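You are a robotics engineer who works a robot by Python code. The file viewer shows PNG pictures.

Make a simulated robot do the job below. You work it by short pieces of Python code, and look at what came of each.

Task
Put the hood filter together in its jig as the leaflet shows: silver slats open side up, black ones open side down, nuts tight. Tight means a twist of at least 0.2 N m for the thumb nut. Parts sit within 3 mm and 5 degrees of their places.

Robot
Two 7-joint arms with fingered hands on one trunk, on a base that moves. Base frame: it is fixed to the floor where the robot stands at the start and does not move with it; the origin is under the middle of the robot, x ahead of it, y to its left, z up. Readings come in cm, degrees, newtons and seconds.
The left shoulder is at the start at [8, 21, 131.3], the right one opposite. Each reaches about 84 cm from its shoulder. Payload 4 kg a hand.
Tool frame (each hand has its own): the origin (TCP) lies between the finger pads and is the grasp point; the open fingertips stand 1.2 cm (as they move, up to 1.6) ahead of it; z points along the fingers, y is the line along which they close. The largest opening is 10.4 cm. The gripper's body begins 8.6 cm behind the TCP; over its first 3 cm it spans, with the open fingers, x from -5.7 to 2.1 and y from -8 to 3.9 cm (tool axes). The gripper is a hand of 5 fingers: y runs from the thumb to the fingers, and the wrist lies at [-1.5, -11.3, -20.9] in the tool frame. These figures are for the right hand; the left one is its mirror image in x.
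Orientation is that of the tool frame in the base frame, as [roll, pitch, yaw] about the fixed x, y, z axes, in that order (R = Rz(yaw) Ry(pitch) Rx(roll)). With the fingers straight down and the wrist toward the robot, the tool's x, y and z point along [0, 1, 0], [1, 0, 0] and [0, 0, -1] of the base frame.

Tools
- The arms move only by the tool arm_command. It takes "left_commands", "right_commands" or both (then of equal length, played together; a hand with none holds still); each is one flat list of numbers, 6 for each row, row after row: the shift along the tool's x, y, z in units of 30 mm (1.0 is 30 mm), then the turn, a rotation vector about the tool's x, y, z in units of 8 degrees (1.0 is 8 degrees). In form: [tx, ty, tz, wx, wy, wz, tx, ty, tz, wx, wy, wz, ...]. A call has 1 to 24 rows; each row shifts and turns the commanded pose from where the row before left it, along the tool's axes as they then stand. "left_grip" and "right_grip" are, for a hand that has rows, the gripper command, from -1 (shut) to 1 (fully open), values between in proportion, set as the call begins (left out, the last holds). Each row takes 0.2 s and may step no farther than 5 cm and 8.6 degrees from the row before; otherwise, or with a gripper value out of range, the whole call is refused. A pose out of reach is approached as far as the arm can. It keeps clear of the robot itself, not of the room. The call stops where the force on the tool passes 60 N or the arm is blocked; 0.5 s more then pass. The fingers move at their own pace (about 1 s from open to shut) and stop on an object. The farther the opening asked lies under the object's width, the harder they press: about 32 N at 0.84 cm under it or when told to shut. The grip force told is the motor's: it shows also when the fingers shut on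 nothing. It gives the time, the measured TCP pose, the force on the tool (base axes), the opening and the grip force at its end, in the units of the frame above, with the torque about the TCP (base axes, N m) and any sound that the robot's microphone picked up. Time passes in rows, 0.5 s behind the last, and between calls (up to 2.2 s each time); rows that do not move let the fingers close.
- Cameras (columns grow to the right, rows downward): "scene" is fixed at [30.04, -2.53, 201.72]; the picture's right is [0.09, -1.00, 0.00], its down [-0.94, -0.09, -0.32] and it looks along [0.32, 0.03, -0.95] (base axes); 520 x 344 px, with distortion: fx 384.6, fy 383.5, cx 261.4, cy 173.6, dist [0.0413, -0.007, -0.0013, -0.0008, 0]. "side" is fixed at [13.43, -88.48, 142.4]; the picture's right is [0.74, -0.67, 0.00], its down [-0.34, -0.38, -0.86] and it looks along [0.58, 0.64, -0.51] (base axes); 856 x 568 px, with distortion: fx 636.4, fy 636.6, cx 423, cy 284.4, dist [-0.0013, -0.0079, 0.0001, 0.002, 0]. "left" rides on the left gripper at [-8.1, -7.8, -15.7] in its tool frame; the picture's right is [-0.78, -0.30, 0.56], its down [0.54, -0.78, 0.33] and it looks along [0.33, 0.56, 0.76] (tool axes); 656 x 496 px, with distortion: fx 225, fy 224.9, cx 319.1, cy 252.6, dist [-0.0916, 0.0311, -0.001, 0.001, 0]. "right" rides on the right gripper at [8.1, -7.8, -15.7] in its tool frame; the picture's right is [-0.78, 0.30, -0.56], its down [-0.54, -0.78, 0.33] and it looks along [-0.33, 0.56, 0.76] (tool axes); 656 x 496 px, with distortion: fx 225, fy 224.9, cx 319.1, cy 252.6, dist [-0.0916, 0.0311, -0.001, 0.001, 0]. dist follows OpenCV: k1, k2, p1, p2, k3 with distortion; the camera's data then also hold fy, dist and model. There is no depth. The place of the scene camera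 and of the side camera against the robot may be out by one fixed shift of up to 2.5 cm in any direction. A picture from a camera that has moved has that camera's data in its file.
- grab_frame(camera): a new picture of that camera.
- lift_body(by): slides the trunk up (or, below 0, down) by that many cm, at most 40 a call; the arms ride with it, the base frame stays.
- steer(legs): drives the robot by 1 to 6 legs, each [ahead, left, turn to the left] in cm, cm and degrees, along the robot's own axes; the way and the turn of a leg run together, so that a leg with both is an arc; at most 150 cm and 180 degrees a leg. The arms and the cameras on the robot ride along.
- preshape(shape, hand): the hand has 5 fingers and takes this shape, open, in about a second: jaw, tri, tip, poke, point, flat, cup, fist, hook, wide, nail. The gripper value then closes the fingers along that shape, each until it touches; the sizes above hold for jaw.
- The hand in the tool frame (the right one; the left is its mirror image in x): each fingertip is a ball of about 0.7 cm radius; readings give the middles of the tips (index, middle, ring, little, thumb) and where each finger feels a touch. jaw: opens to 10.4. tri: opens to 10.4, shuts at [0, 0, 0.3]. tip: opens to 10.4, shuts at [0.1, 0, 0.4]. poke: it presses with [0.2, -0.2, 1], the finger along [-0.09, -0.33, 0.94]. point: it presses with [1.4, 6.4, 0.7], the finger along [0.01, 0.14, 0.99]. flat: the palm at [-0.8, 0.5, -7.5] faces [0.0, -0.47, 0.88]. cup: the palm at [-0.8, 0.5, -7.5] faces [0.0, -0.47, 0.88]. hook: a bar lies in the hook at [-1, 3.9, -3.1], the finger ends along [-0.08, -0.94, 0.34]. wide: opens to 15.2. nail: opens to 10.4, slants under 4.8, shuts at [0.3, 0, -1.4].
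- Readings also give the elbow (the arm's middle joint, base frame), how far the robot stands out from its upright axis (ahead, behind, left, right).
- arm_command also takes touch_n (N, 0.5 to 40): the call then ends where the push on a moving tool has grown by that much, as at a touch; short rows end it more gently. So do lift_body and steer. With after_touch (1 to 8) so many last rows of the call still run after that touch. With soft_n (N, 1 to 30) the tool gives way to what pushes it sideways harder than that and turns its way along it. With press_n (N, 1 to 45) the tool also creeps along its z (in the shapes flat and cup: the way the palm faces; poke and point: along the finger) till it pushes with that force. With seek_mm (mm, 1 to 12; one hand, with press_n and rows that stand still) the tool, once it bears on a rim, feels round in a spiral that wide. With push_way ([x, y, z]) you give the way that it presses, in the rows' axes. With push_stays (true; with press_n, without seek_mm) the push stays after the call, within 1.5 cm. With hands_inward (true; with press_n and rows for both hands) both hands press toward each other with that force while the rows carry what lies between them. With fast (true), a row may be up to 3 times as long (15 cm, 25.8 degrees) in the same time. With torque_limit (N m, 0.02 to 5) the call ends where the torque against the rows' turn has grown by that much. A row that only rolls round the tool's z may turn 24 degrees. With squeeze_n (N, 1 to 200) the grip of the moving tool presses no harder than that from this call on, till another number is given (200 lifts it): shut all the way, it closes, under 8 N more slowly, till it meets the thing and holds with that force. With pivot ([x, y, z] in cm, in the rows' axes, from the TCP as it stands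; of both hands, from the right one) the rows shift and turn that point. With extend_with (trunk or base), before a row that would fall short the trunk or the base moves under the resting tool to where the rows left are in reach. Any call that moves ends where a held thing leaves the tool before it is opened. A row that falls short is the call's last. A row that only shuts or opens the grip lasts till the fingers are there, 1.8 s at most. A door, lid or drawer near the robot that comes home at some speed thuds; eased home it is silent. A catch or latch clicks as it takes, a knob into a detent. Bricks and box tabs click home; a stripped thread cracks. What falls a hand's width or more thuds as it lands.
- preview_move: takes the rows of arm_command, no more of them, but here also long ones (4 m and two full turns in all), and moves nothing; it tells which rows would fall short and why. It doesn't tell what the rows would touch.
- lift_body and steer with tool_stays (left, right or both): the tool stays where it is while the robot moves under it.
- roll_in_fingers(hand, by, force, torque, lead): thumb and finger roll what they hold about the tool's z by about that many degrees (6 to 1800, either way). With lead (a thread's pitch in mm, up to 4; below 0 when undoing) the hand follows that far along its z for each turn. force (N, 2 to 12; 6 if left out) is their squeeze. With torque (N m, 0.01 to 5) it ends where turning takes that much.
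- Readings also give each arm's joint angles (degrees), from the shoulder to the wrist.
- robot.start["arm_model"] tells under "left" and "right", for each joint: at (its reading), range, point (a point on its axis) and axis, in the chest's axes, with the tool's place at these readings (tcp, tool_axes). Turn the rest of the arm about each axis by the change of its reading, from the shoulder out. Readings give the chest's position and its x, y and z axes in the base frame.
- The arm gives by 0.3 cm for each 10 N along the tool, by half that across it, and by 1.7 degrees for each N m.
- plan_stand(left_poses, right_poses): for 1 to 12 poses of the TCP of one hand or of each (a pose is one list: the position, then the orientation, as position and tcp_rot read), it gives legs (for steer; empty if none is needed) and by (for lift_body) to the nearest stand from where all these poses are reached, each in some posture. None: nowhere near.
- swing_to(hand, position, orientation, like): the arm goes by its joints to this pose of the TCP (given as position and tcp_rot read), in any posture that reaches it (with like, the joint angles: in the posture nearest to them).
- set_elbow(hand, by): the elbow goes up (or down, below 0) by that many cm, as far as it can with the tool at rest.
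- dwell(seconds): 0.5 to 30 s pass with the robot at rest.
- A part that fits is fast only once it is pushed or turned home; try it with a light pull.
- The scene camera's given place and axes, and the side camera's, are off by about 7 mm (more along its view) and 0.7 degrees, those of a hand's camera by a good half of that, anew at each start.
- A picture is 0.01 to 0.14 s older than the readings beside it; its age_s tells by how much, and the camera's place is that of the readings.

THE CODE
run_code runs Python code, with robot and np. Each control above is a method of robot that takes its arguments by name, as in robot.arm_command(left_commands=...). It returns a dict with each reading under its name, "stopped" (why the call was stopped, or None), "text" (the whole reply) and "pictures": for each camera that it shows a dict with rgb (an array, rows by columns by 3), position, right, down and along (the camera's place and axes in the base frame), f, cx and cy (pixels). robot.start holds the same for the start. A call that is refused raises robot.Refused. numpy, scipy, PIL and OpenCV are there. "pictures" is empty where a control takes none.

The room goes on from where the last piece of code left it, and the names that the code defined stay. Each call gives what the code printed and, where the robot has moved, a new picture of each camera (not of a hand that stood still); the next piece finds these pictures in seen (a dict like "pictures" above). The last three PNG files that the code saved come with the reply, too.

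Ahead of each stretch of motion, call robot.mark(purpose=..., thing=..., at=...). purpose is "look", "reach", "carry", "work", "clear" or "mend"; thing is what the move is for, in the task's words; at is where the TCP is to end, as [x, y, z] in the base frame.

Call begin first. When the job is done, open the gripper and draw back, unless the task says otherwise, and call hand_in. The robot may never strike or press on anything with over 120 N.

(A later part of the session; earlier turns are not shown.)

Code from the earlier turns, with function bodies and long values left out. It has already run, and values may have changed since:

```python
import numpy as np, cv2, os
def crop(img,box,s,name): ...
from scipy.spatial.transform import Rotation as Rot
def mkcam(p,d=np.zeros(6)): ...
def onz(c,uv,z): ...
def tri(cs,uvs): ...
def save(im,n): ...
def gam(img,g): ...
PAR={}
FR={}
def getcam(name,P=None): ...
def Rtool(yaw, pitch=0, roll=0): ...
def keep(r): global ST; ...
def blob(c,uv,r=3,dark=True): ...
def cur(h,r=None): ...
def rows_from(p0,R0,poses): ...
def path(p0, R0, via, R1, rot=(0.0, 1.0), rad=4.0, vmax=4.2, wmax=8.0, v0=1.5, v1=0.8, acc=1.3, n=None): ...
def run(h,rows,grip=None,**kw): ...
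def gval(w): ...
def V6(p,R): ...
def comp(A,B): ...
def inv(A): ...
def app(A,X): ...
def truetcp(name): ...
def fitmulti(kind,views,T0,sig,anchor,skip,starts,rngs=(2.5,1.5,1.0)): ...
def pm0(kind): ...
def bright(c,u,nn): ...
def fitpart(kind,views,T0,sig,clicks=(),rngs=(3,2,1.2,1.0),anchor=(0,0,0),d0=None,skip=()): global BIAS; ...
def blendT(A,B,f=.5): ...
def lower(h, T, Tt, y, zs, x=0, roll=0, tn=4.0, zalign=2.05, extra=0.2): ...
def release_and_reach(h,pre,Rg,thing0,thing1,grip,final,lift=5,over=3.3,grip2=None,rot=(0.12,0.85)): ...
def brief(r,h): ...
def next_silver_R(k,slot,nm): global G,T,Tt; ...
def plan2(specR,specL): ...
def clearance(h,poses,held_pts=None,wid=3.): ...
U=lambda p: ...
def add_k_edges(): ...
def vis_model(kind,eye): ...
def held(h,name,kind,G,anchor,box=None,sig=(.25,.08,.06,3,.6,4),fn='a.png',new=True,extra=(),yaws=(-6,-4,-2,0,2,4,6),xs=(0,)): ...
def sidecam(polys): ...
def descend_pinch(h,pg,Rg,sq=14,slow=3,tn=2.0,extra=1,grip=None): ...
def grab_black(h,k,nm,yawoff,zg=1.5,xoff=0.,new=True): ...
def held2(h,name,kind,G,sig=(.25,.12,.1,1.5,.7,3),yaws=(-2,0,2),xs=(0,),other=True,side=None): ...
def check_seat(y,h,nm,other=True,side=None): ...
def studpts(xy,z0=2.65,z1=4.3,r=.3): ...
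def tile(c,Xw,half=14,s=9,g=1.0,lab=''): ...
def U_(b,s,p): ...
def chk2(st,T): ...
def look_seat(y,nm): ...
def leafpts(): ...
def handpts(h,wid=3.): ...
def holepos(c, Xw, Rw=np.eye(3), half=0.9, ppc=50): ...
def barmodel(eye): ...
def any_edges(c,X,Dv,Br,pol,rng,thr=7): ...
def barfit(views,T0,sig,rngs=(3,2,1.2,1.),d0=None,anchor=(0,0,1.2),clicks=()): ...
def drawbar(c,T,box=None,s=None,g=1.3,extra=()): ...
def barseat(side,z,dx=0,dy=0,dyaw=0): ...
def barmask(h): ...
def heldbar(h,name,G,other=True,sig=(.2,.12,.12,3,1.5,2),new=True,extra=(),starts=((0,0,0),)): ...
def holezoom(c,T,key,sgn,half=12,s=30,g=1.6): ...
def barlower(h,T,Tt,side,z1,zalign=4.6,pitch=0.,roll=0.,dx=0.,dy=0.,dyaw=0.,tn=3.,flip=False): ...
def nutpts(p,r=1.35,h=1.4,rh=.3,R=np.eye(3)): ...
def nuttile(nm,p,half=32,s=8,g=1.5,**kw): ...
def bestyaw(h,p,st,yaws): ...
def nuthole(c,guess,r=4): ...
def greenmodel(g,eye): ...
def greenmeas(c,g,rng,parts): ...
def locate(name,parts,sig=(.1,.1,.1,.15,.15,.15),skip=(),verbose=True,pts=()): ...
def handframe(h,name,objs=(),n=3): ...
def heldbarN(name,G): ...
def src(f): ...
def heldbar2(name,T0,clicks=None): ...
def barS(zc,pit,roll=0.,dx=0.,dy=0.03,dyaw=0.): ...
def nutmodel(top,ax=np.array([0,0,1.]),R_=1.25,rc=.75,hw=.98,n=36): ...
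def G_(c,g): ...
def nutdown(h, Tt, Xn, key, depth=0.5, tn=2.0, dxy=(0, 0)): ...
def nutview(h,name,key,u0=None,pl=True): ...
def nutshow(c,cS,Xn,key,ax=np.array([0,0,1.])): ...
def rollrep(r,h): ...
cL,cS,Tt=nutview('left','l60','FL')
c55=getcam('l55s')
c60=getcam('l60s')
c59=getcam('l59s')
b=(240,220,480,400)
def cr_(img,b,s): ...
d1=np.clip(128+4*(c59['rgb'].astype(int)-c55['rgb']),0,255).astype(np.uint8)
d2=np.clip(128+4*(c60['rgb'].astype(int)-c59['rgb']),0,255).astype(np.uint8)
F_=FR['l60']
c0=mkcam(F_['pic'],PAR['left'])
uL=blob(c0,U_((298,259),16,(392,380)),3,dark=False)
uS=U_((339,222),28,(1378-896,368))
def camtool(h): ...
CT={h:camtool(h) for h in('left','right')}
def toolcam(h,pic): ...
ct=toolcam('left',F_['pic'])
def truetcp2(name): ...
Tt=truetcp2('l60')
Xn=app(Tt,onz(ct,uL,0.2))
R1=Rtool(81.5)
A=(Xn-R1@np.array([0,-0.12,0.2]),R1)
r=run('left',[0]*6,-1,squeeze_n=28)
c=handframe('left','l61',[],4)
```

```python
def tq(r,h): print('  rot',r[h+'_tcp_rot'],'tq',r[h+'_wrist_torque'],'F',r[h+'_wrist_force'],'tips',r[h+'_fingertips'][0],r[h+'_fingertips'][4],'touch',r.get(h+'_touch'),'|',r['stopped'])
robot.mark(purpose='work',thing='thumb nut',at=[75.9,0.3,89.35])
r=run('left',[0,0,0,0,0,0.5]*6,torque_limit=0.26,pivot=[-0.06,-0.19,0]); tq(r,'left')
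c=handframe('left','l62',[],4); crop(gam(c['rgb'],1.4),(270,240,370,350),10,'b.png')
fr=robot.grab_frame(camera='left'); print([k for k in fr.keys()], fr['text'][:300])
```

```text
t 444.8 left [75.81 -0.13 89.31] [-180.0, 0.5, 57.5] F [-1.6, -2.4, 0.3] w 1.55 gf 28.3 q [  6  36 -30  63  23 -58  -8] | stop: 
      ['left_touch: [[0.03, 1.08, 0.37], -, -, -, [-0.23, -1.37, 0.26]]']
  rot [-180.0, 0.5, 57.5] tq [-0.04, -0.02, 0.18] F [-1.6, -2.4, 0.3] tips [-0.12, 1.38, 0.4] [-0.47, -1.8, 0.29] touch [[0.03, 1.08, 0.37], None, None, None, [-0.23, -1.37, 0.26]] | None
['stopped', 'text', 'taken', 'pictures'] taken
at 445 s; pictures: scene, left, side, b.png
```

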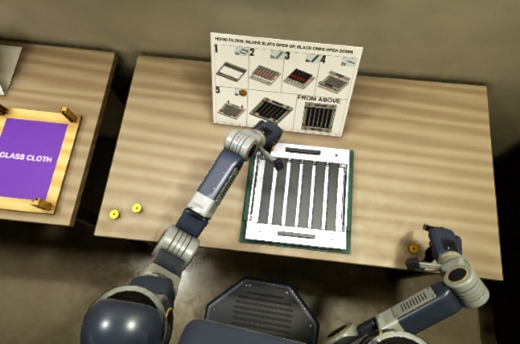

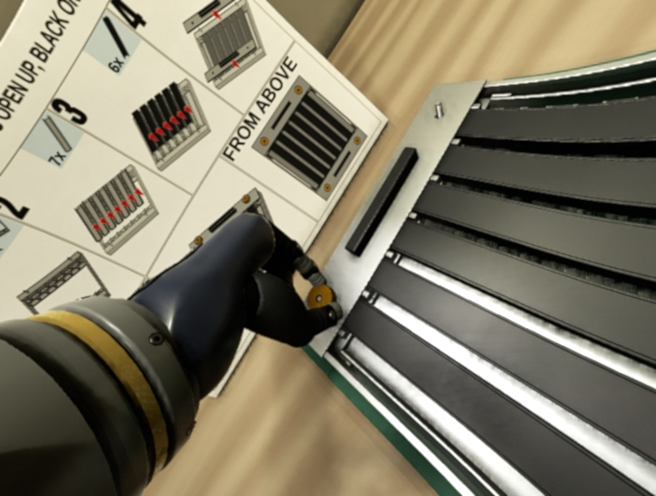

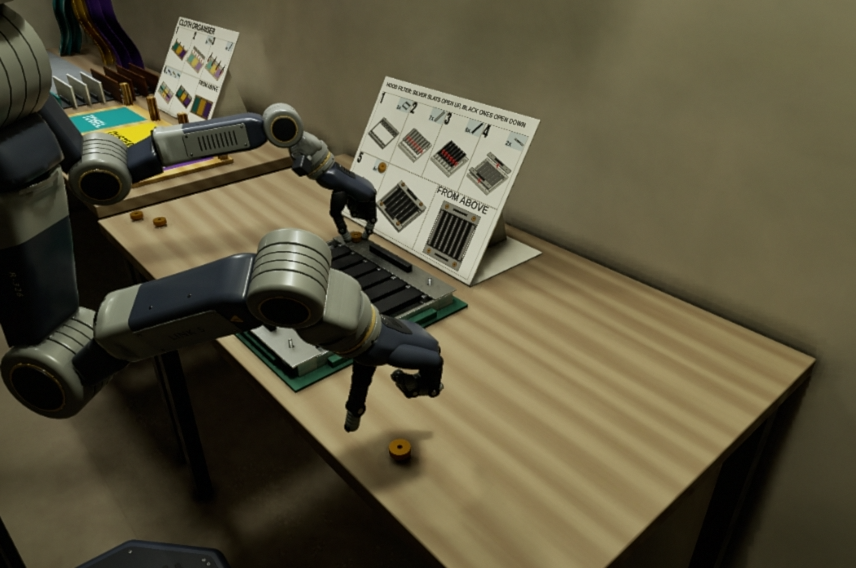

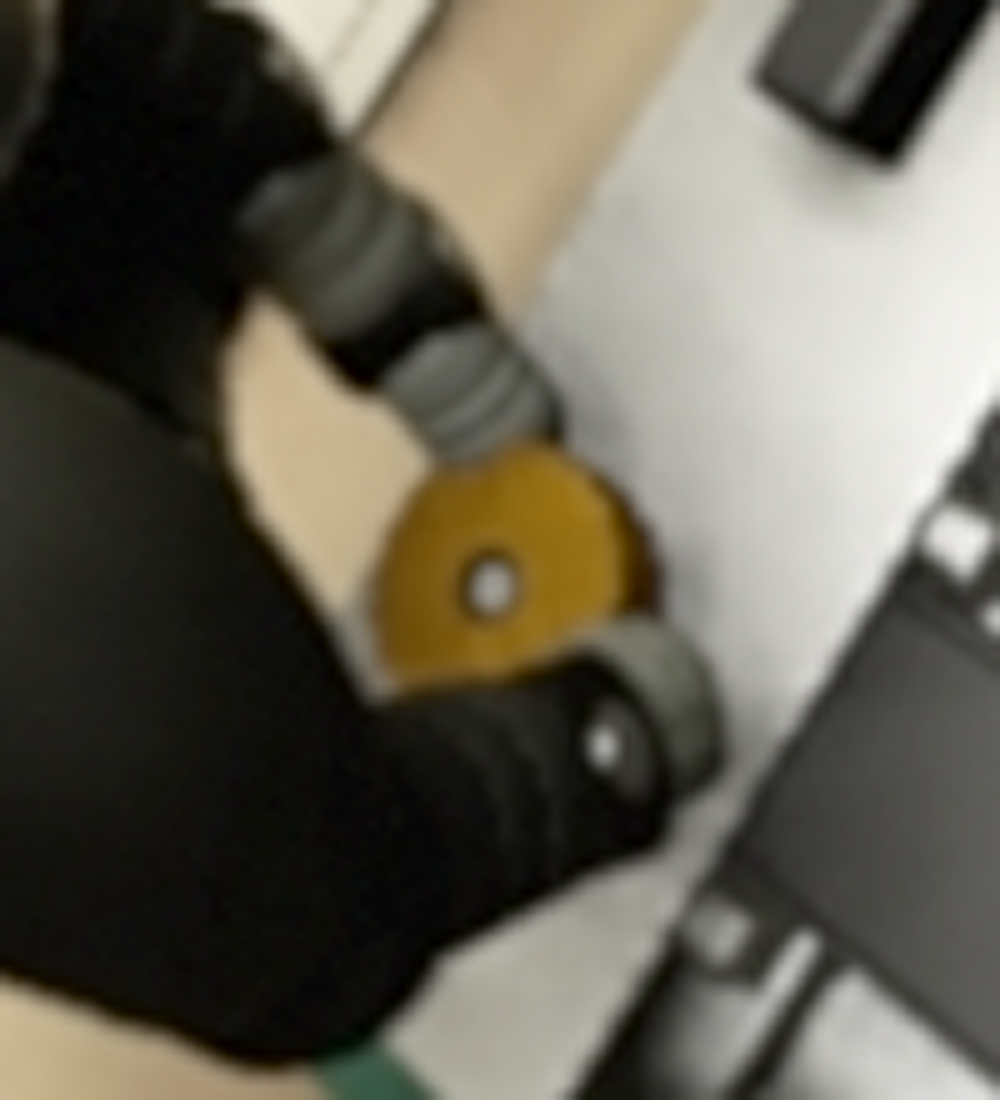

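```python
def stud_tool(h,name,guess,z,dark=False,r_=3):
    c=toolcam(h,FR[name]['pic']); u=blob(c,np.array(guess,float),r_,dark=dark); return onz(c,u,z),u
g61,u=stud_tool('left','l61',(321,297.3),0.17); print(g61,u)
g62,u=stud_tool('left','l62',(319,299),0.15); print(g62,u)
Tc=cur('left'); Xn=app(Tc,g62)
robot.mark(purpose='mend',thing='thumb nut',at=(Tc[0]+[0,0,1.6]).round(1).tolist())
r=run('left',[0]*6,gval(3.6))
Tc2=cur('left'); R1=Rtool(86); A=(Xn-R1@np.array([0.13,0.0,0.17])+[0,0,1.6],R1)
poses=path(Tc[0],Tc[1],[Tc[0]+[0,0,1.2],A[0]],R1,rot=(0.15,1),rad=.6,v0=.5,v1=.3)
r=run('left',rows_from(Tc[0],Tc[1],poses))
r=keep(robot.preshape(shape='tri',hand='left')); brief(r,'left'); print(r['left_fingertips'])
c=handframe('left','l63',[],6); crop(gam(c['rgb'],1.4),(270,240,370,350),10,'b.png')
```

```text
[-0.   -0.23  0.17] [320.65 297.18]
[ 0.19 -0.25  0.15] [318.93 298.36]
t 446.3 left [75.8   0.11 89.49] [-179.9, 0.4, 57.5] F [-0.9, 0.1, 0.3] w 3.6 gf 0.0 q [  6  36 -30  63  23 -59  -8] | stop: 
      ['left_mean force: [-0.96, -1.42, 0.1]']
t 447.5 left [75.7   0.15 91.04] [180.0, -0.5, 86.2] F [0.3, 0.5, 0.3] w 3.54 gf 0.1 q [ -2  35 -28  68  -3 -67  31] | stop: 
t 448.4 left [75.72  0.16 91.02] [179.9, -0.6, 86.0] F [0.3, -0.2, 0.1] w 9.63 gf 0.0 q [ -2  35 -28  68  -3 -67  31] | stop: 
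[[-0.7, 5.85, 0.3], [0.94, 5.22, 0.5], [2.51, -0.66, -5.64], [3.58, -0.83, -6.2], [0.01, -5.91, 0.15]]
at 449 s; pictures: scene, left, side, b.png
```

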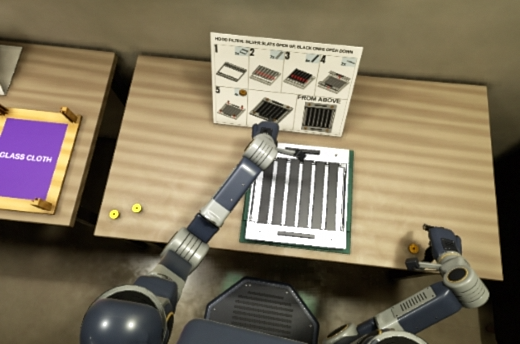

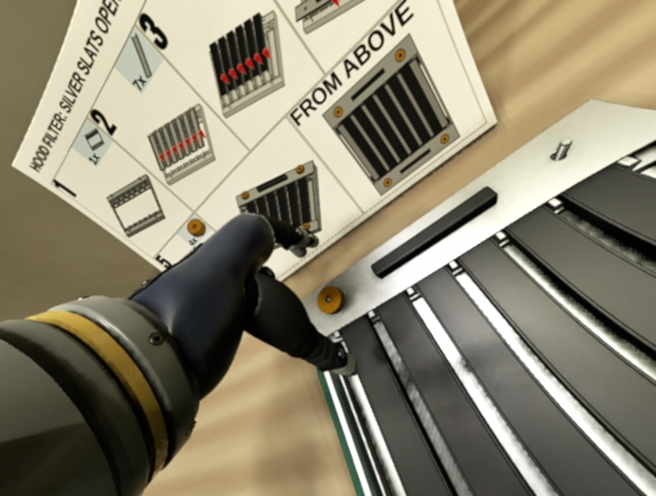

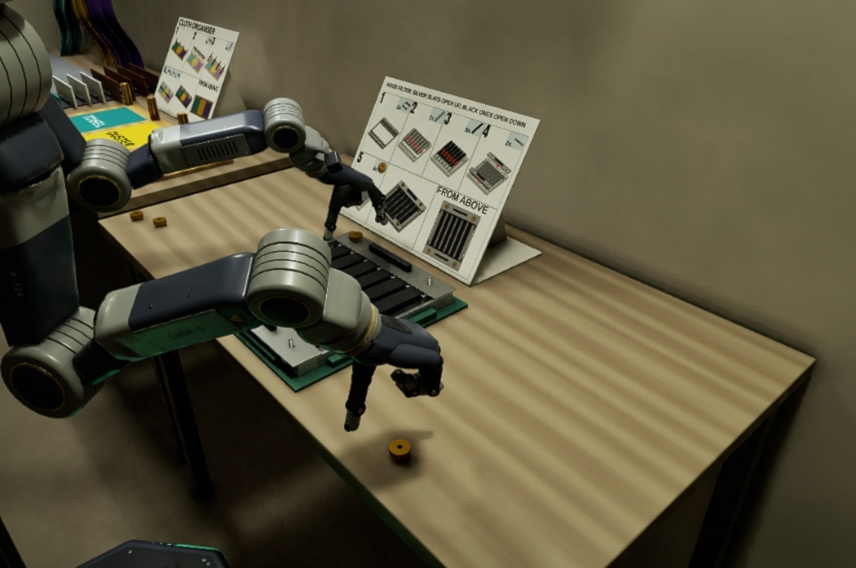

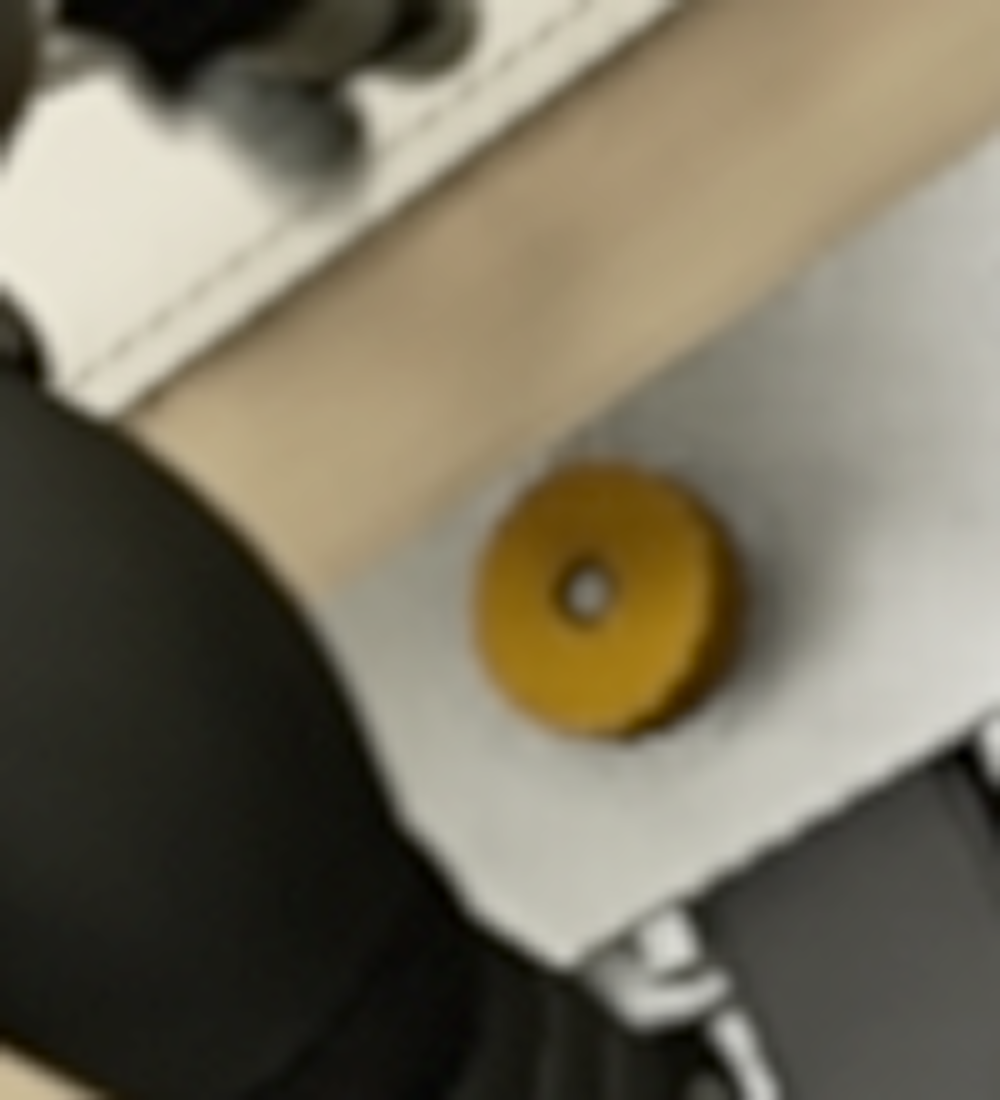

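```python
g63,u=stud_tool('left','l63',(328.3,298.8),1.78); print(g63,u)
Tc=cur('left'); Xn=app(Tc,g63); R1=Rtool(86); A=(Xn-R1@np.array([0.13,0.0,0.2]),R1); print(V6(*A))
robot.mark(purpose='reach',thing='thumb nut',at=A[0].round(1).tolist())
poses=[(np.r_[Tc[0][:2]+(A[0]-Tc[0])[:2]*min(1,f*2),Tc[0][2]+(A[0]-Tc[0])[2]*f],blendT(Tc,A,min(1,2*f))[1]) for f in(.15,.35,.55,.72,.86,.95,1)]
r=run('left',rows_from(Tc[0],Tc[1],poses),gval(3.9),touch_n=3); print(r['left_fingertips'])
c=handframe('left','l64',[],6); crop(gam(c['rgb'],1.4),(270,240,370,350),10,'a.png')
print(stud_tool('left','l64',(320.3,295.5),0.2))
```

```text
[ 0.09 -0.1   1.78] [328.92 299.52]
[ 75.63   0.14  89.44 180.     0.    86.  ]
t 450.7 left [75.62  0.19 89.47] [179.8, 0.5, 86.0] F [0.1, 0.7, 0.2] w 3.94 gf 0.1 q [ -2  34 -28  66  -3 -64  31] | stop: stopped in row 7 (left hand): the force on the tool changed by as much as was asked; the commanded pose now li
[[-0.86, 2.68, 0.5], [0.89, 2.73, 0.41], [2.52, -0.67, -5.43], [3.58, -0.83, -6.2], [-0.01, -2.83, 0.27]]
(array([0.16, 0.07, 0.2 ]), array([318.42, 295.1 ]))
at 451 s; pictures: scene, left, side, a.png
```

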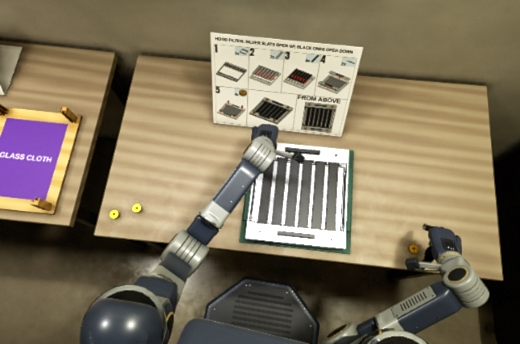

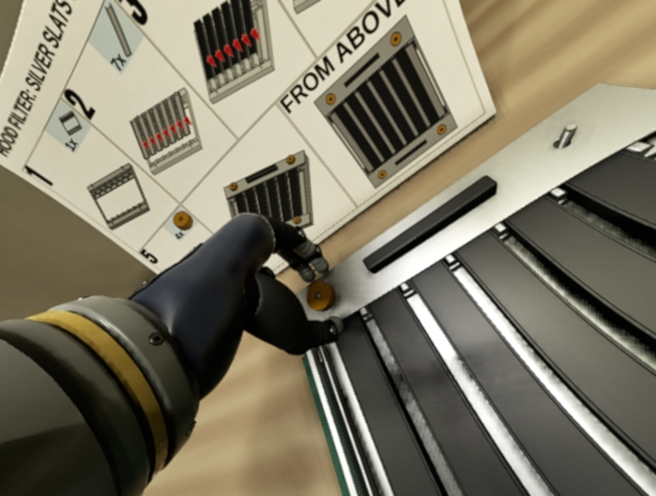

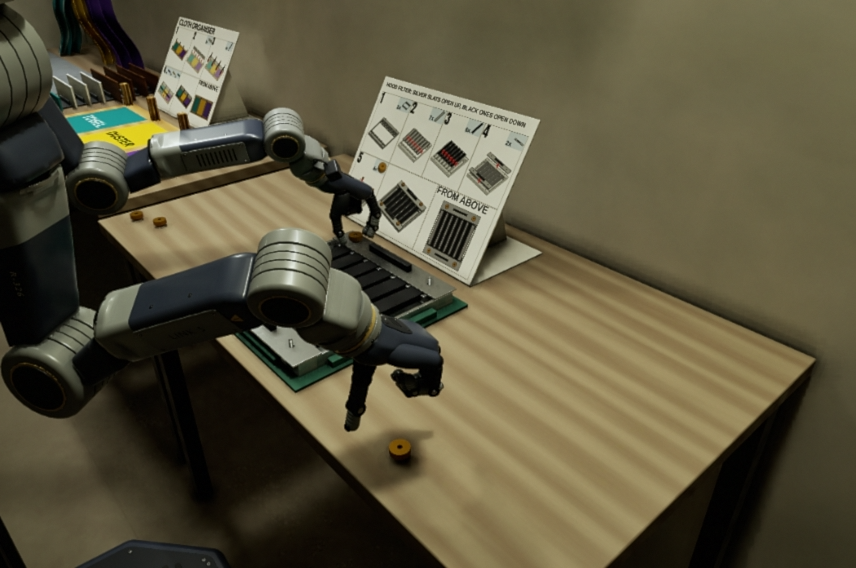

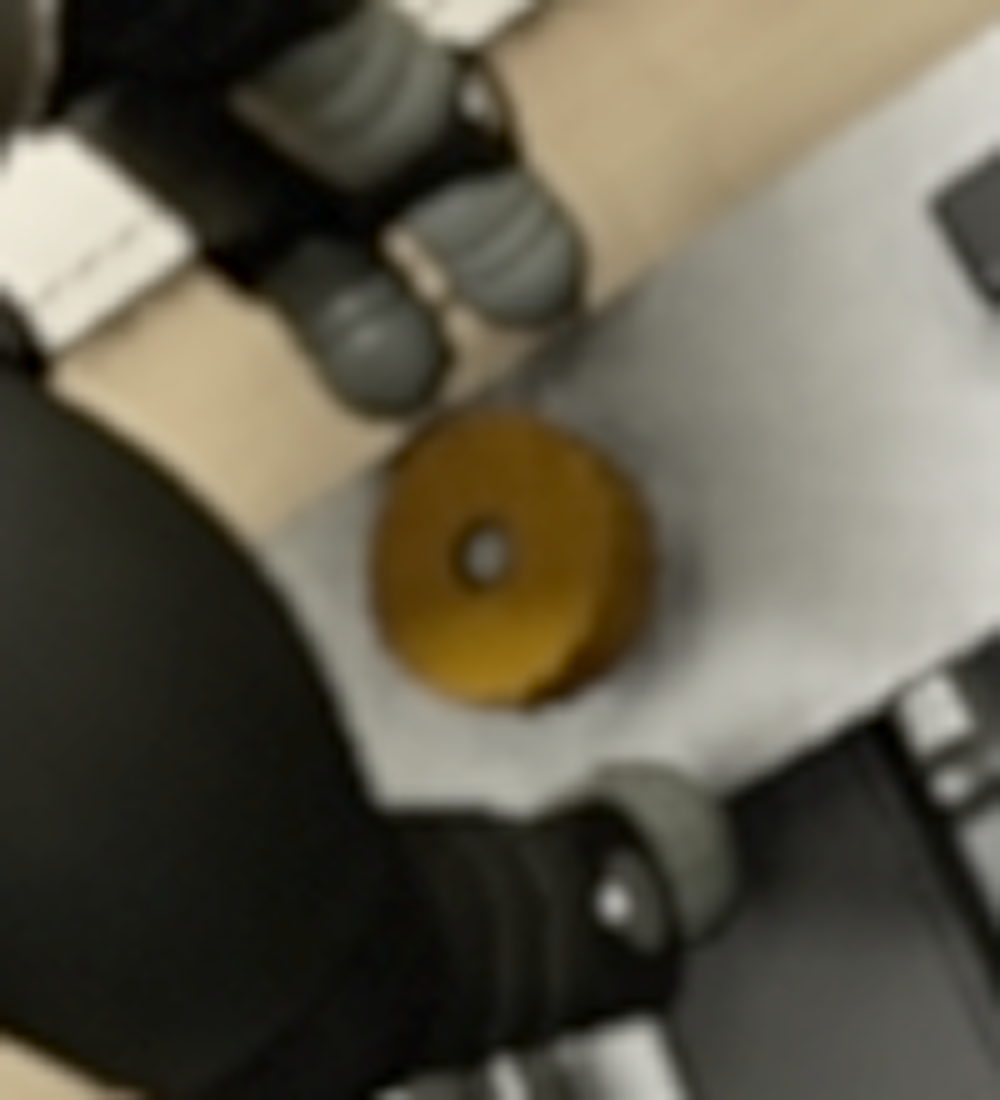

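```python
robot.mark(purpose='work',thing='thumb nut',at=[75.7,0.35,89.4])
r=run('left',[0.2/3,0.05/3,0.06/3,0,0,0, 0,0,0,0,0,0],-1,squeeze_n=30); tq(r,'left'); print(r['left_fingertips'])
c=handframe('left','l65',[],4); crop(gam(c['rgb'],1.4),(270,240,370,350),10,'a.png')
g,u=stud_tool('left','l65',(320,296),0.17); print(g,u)
```

```text
t 451.6 left [75.81  0.4  89.45] [179.8, 0.5, 86.0] F [1.7, 0.1, -0.3] w 2.17 gf 0.0 q [ -2  34 -28  66  -3 -63  31] | stop: 
      ['left_touch: [-, [0.63, 1.22, 0.43], -, -, [-0.11, -1.19, 0.28]]']
  rot [179.8, 0.5, 86.0] tq [0.01, -0.03, 0.0] F [1.7, 0.1, -0.3] tips [-0.91, 1.68, 0.38] [-0.01, -2.09, 0.26] touch [None, [0.63, 1.22, 0.43], None, None, [-0.11, -1.19, 0.28]] | None
[[-0.91, 1.68, 0.38], [0.88, 1.69, 0.32], [2.52, -0.67, -5.43], [3.58, -0.83, -6.2], [-0.01, -2.09, 0.26]]
[-0.04  0.07  0.17] [319.98 294.05]
at 452 s; pictures: scene, left, side, a.png
```

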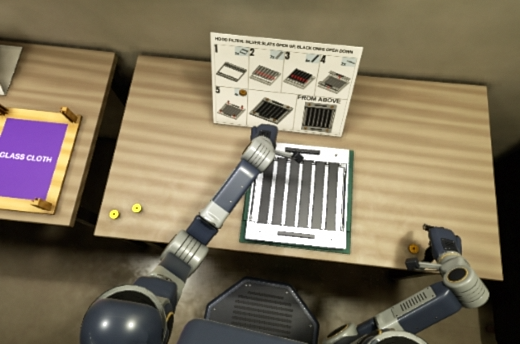

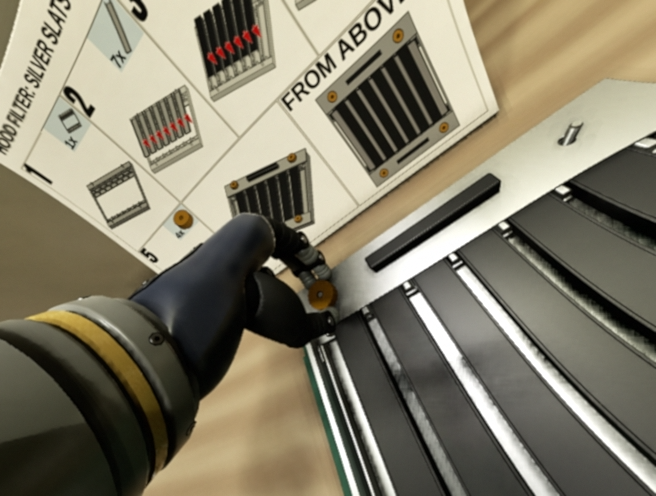

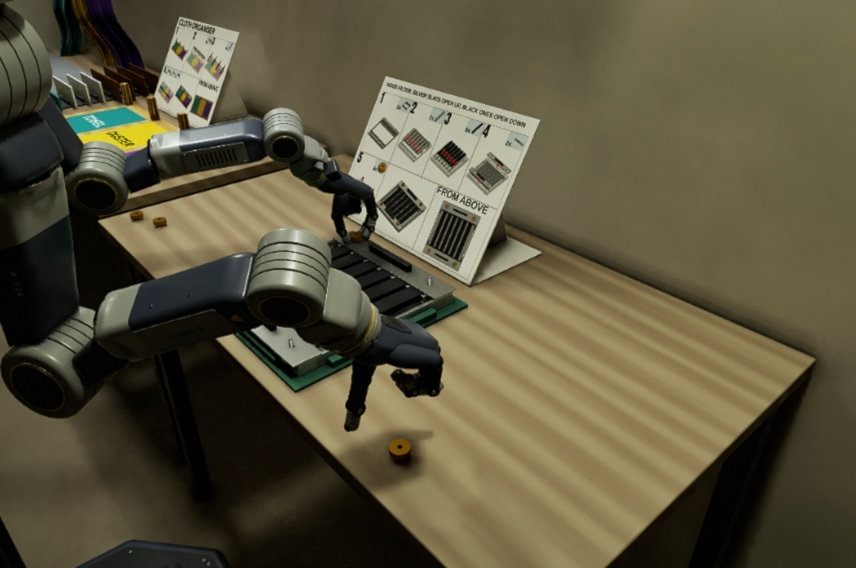

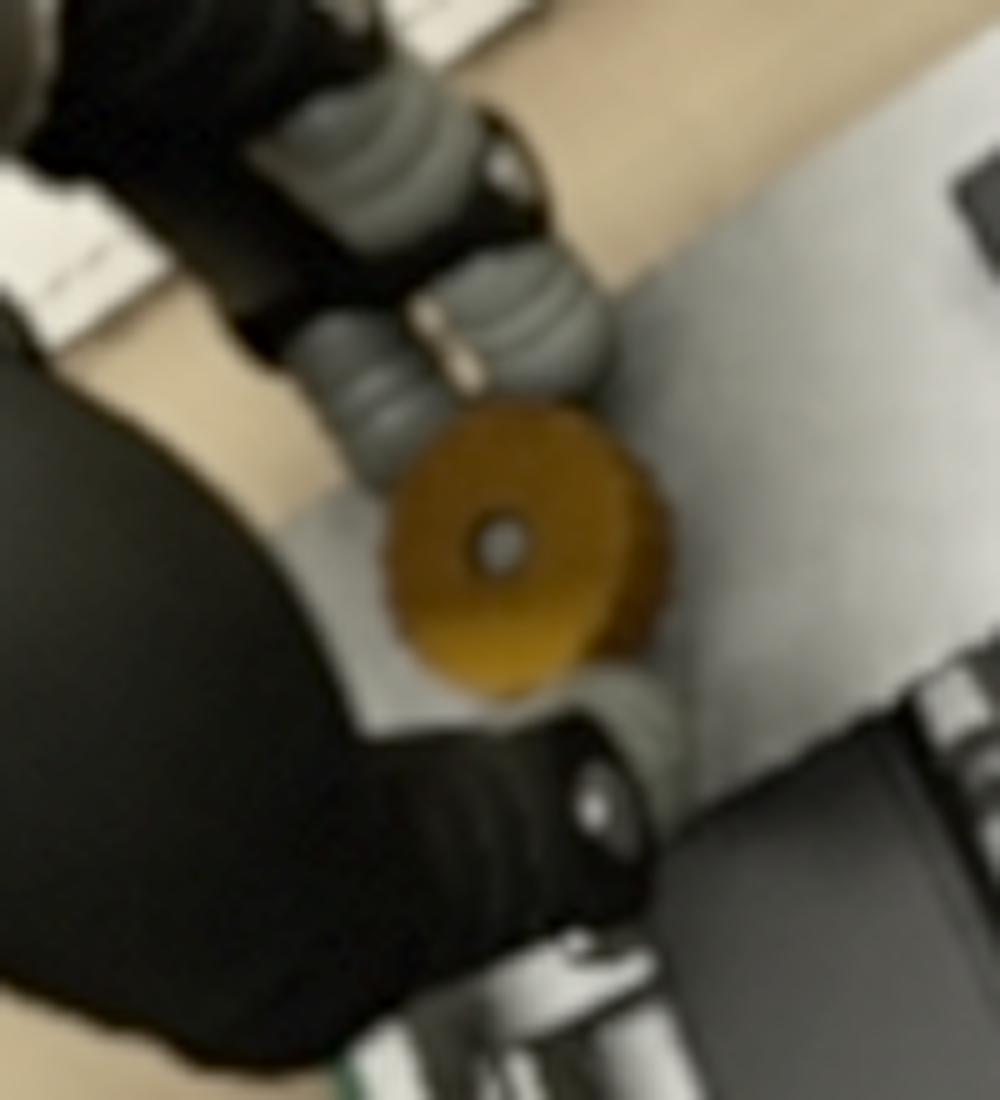

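```python
r=run('left',[0]*6,-1,squeeze_n=30); tq(r,'left'); print(r['left_fingertips'][1])
r=run('left',[0,0,0,0,0,0.5]*5,torque_limit=0.28,pivot=[0.0,0.05,0]); tq(r,'left'); print(r['left_fingertips'][1])
c=handframe('left','l66',[],4); crop(gam(c['rgb'],1.4),(270,240,370,350),10,'a.png')
g,u=stud_tool('left','l66',(320,295),0.17); print(g,u)
```

```text
t 452.3 left [75.77  0.41 89.42] [179.8, 0.3, 86.0] F [2.1, 0.9, -0.1] w 1.65 gf 20.9 q [ -2  33 -28  66  -3 -63  31] | stop: 
      ['left_mean force: [0.81, 0.18, 0.09]', 'left_touch: [[-0.7, 1.1, 0.4], [0.7, 1.18, 0.37], -, -, [-0.06, -1.19, 0.25]]']
  rot [179.8, 0.3, 86.0] tq [0.03, -0.02, 0.01] F [2.1, 0.9, -0.1] tips [-1.01, 1.41, 0.34] [-0.04, -1.73, 0.35] touch [[-0.7, 1.1, 0.4], [0.7, 1.18, 0.37], None, None, [-0.06, -1.19, 0.25]] | None
[0.97, 1.55, 0.51]
t 453.8 left [75.79  0.49 89.39] [180.0, 0.1, 66.1] F [-2.3, 2.2, 0.3] w 1.49 gf 29.9 q [  4  34 -29  66  14 -59   3] | stop: 
      ['left_touch: [[-0.62, 1.2, 0.38], [0.76, 0.99, 0.29], -, -, [-0.4, -1.2, 0.3]]']
  rot [180.0, 0.1, 66.1] tq [-0.01, 0.02, 0.12] F [-2.3, 2.2, 0.3] tips [-0.89, 1.5, 0.36] [-0.58, -1.66, 0.36] touch [[-0.62, 1.2, 0.38], [0.76, 0.99, 0.29], None, None, [-0.4, -1.2, 0.3]] | None
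[1.04, 1.26, 0.28]
[-0.14  0.01  0.17] [321.07 294.04]
at 454 s; pictures: scene, left, side, a.png
```

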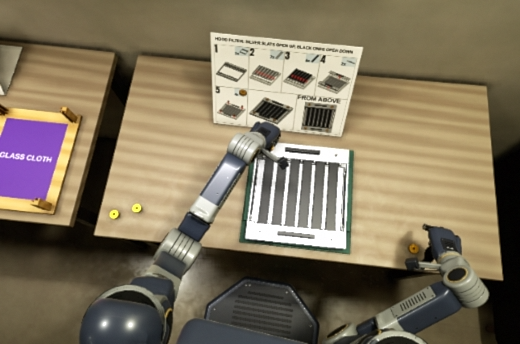

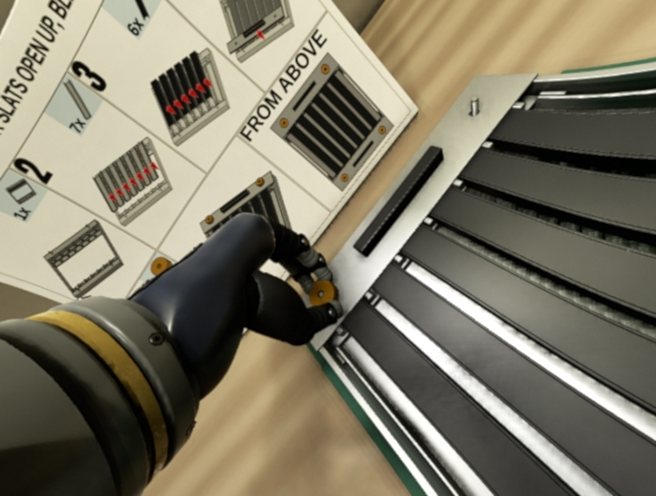

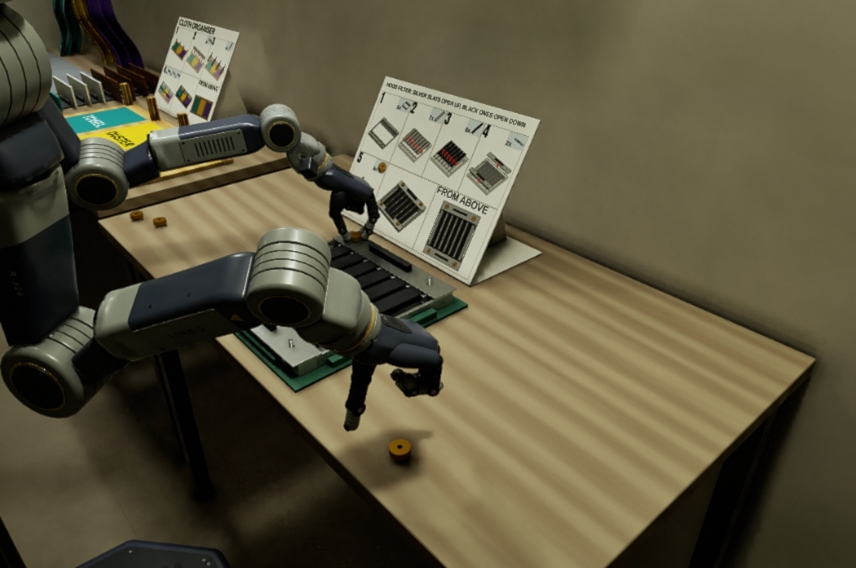

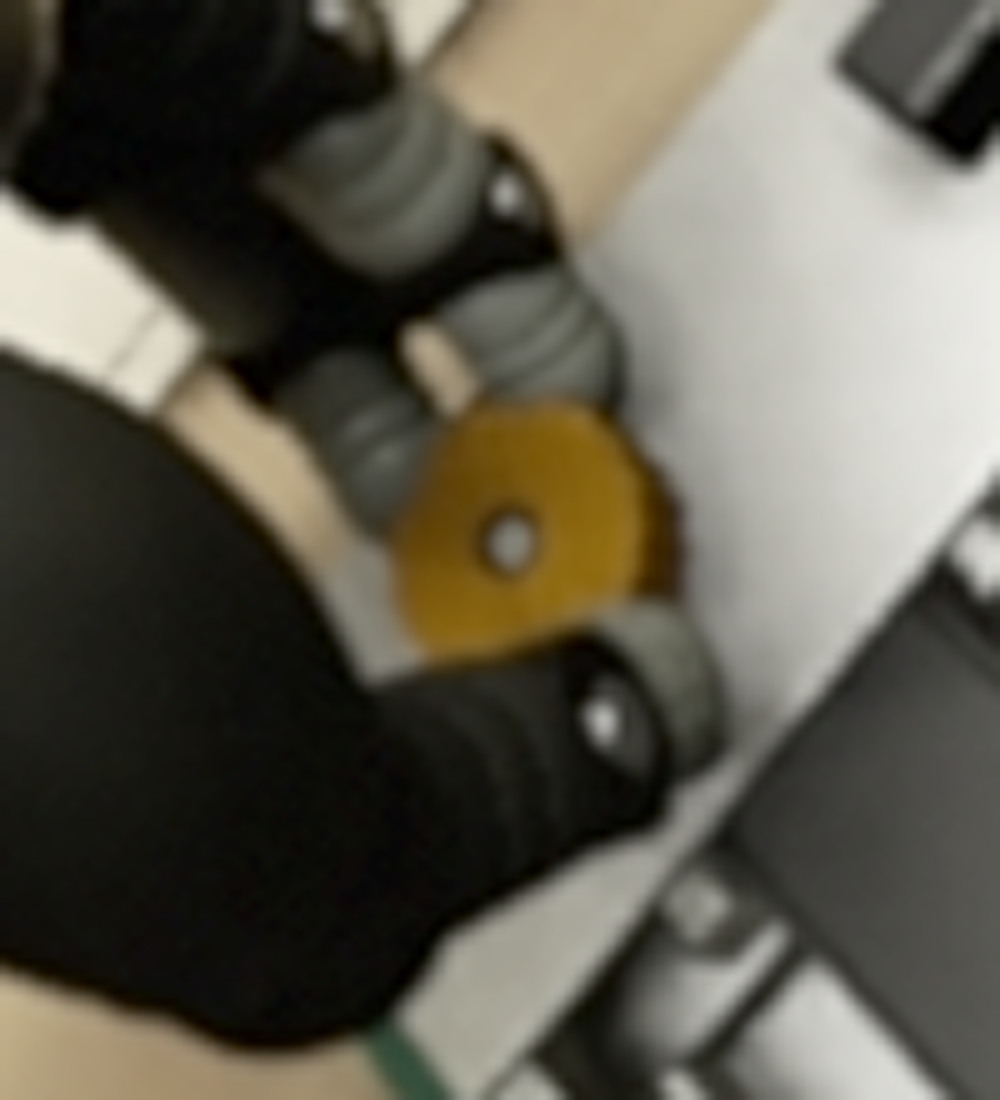

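```python
r=run('left',[0,0,0,0,0,0.5]*4,torque_limit=0.17,pivot=[-0.05,0.03,0],squeeze_n=24); tq(r,'left'); print(r['left_fingertips'][1])
c=handframe('left','l67',[],4); crop(gam(c['rgb'],1.4),(270,240,370,350),10,'a.png')
g,u=stud_tool('left','l67',(320,295),0.17); print(g,u)
```

```text
t 455.1 left [75.69  0.39 89.47] [179.8, 0.1, 50.4] F [-2.1, 1.2, 0.4] w 1.47 gf 24.0 q [  7  37 -30  62  29 -59 -19] | stop: 
      ['left_touch: [[-0.51, 0.97, 0.38], [0.97, 1.05, 0.37], -, -, [-0.22, -1.18, 0.24]]']
  rot [179.8, 0.1, 50.4] tq [0.0, -0.01, 0.24] F [-2.1, 1.2, 0.4] tips [-0.85, 1.44, 0.34] [-0.41, -1.64, 0.33] touch [[-0.51, 0.97, 0.38], [0.97, 1.05, 0.37], None, None, [-0.22, -1.18, 0.24]] | None
[1.13, 1.4, 0.42]
[-0.04  0.05  0.17] [320.04 294.26]
at 455 s; pictures: scene, left, side, a.png
```

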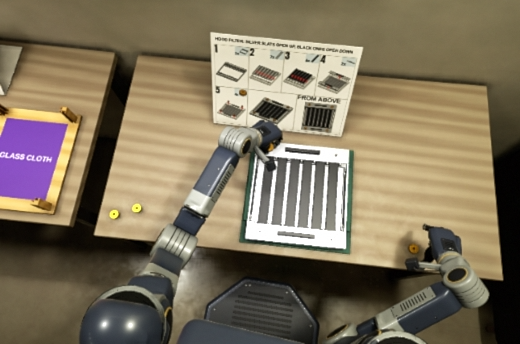

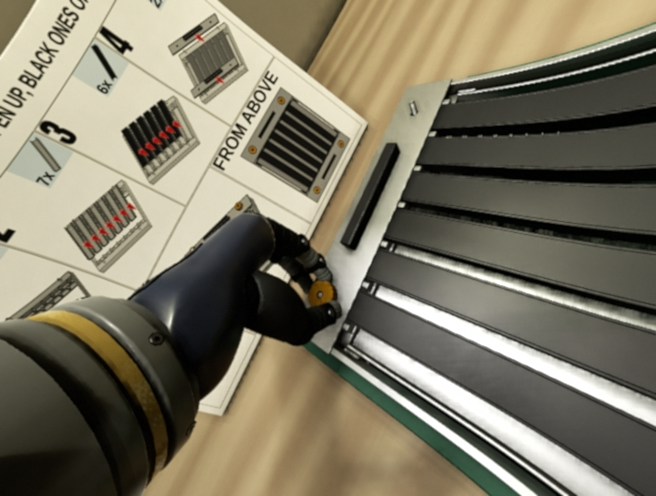

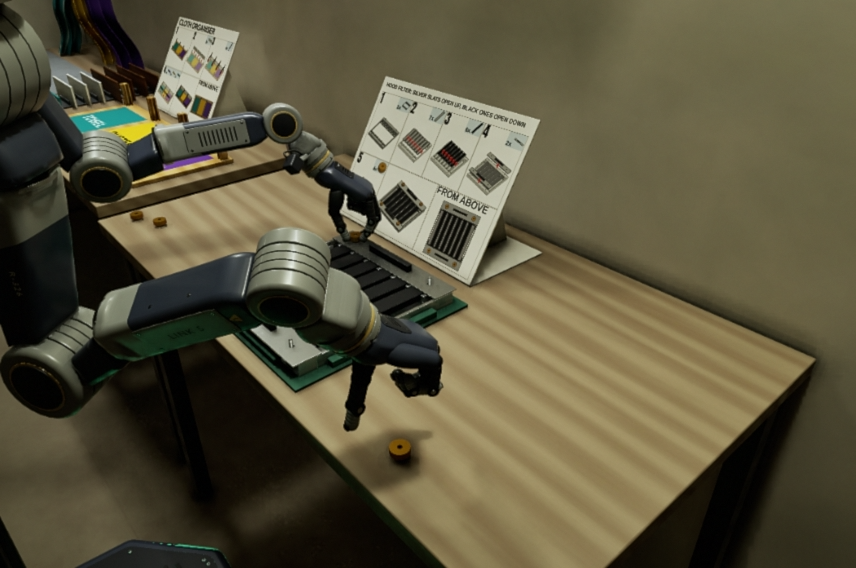

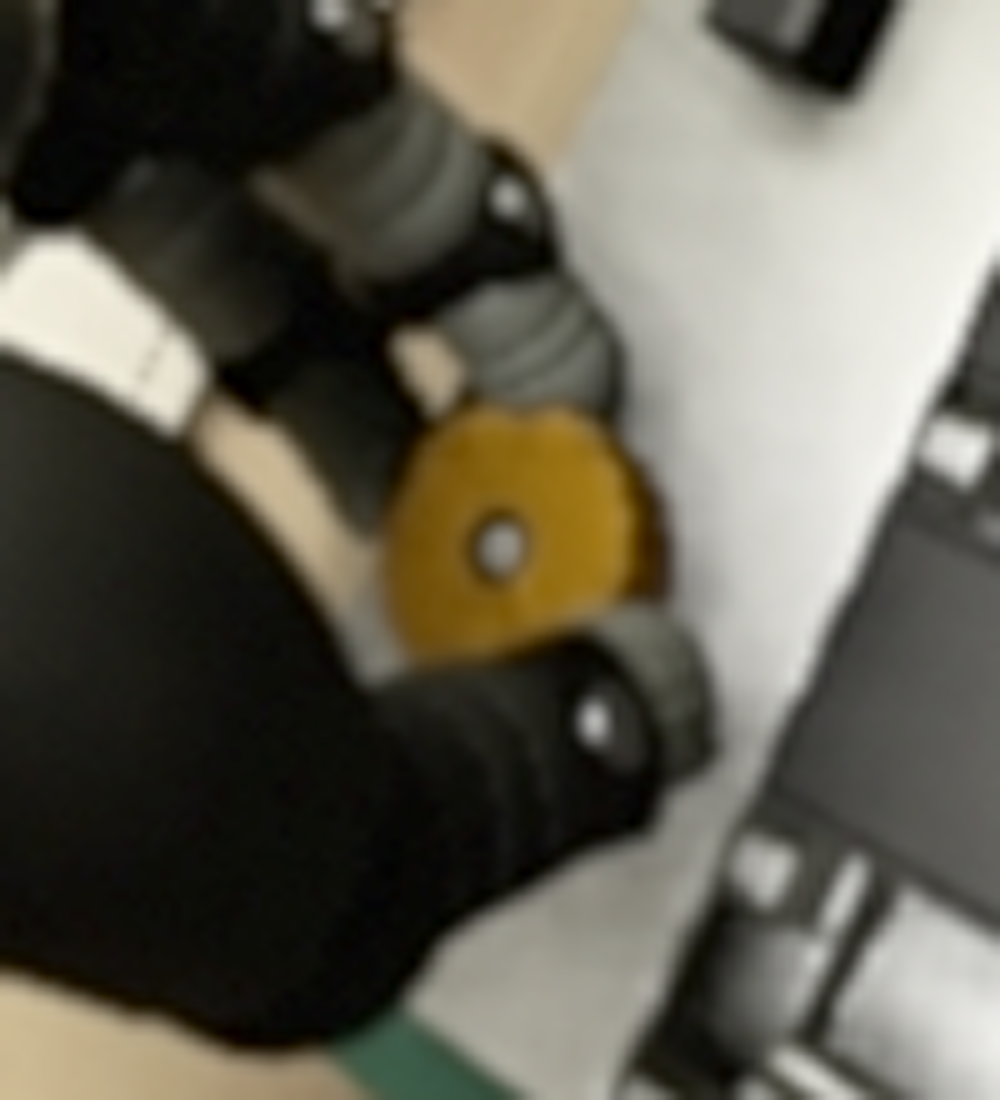

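```python
r=run('left',[0,0,0,0,0,0.5]*4+[0]*12,torque_limit=0.10,pivot=[-0.02,0.03,0]); tq(r,'left'); print(r['left_fingertips'][1])
c=handframe('left','l68',[],4); crop(gam(c['rgb'],1.4),(270,240,370,350),10,'a.png')
g,u=stud_tool('left','l68',(320,295),0.17); print(g,u)
print(r['text'])
```

```text
t 457.2 left [75.43  0.26 89.39] [179.9, 0.3, 34.3] F [-8.0, -2.8, 0.4] w 1.44 gf 24.0 q [  8  41 -30  55  43 -63 -41] | stop: 
      ['left_mean force: [-7.76, -3.05, 0.12]', 'left_touch: [[-0.47, 0.91, 0.35], [0.89, 1.22, 0.36], -, -, [0.06, -1.24, 0.23]]']
  rot [179.9, 0.3, 34.3] tq [-0.05, -0.03, 0.27] F [-8.0, -2.8, 0.4] tips [-0.97, 1.07, 0.35] [-0.14, -1.62, 0.2] touch [[-0.47, 0.91, 0.35], [0.89, 1.22, 0.36], None, None, [0.06, -1.24, 0.23]] | None
[1.06, 1.47, 0.38]
[ 0.18 -0.01  0.17] [318.3  295.94]
t: 457.2
left_position: [75.43, 0.26, 89.39]
left_tcp_rot: [179.9, 0.3, 34.3]
left_wrist_force: [-8.0, -2.8, 0.4]
left_mean force: [-7.76, -3.05, 0.12]
left_wrist_torque: [-0.05, -0.03, 0.27]
left_grip_width: 1.44
left_gripper_force: 24.0
left_shape: tri
left_fingertips: [[-0.97, 1.07, 0.35], [1.06, 1.47, 0.38], [2.53, -0.38, -6.64], [3.72, -0.5, -7.13], [-0.14, -1.62, 0.2]]
left_touch: [[-0.47, 0.91, 0.35], [0.89, 1.22, 0.36], -, -, [0.06, -1.24, 0.23]]
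left_joint angles: [8.0, 41.0, -29.6, 55.1, 42.6, -62.6, -40.8]
left_elbow: [42.13, 21.14, 107.56]
right_position: [48.28, -44.16, 93.5]
right_tcp_rot: [179.7, -0.2, 81.7]
right_wrist_force: [-0.8, -0.1, -0.4]
right_mean force: [-0.02, -0.16, 0.15]
right_wrist_torque: [0.03, 0.01, -0.03]
right_grip_width: 10.02
right_gripper_force: 0.1
right_shape: tip
right_fingertips: [[0.01, 5.46, 0.4], [-0.89, -0.4, -4.67], [-2.56, -0.67, -5.45], [-3.57, -0.81, -6.17], [0.03, -5.86, 0.19]]
right_joint angles: [41.4, 3.4, 8.6, 109.4, 25.6, -85.6, -42.0]
right_elbow: [20.83, -22.08, 100.88]
left joints allow a turn about the tool's z of: [40.0, -130.0]
trunk travel left (down, up): [-68.6, 15.4]
robot x, y, heading: [14.7, -0.99, -4.2]
stands out: [66.9, 27.0, 30.9, 47.1]
chest position: [14.61, -1.08, 131.02]
chest axes: [[0.9972, -0.0745, -0.001], [0.0745, 0.9972, 0.0011], [0.001, -0.0012, 1.0]]
at 457 s; pictures: scene, left, side, a.png
```

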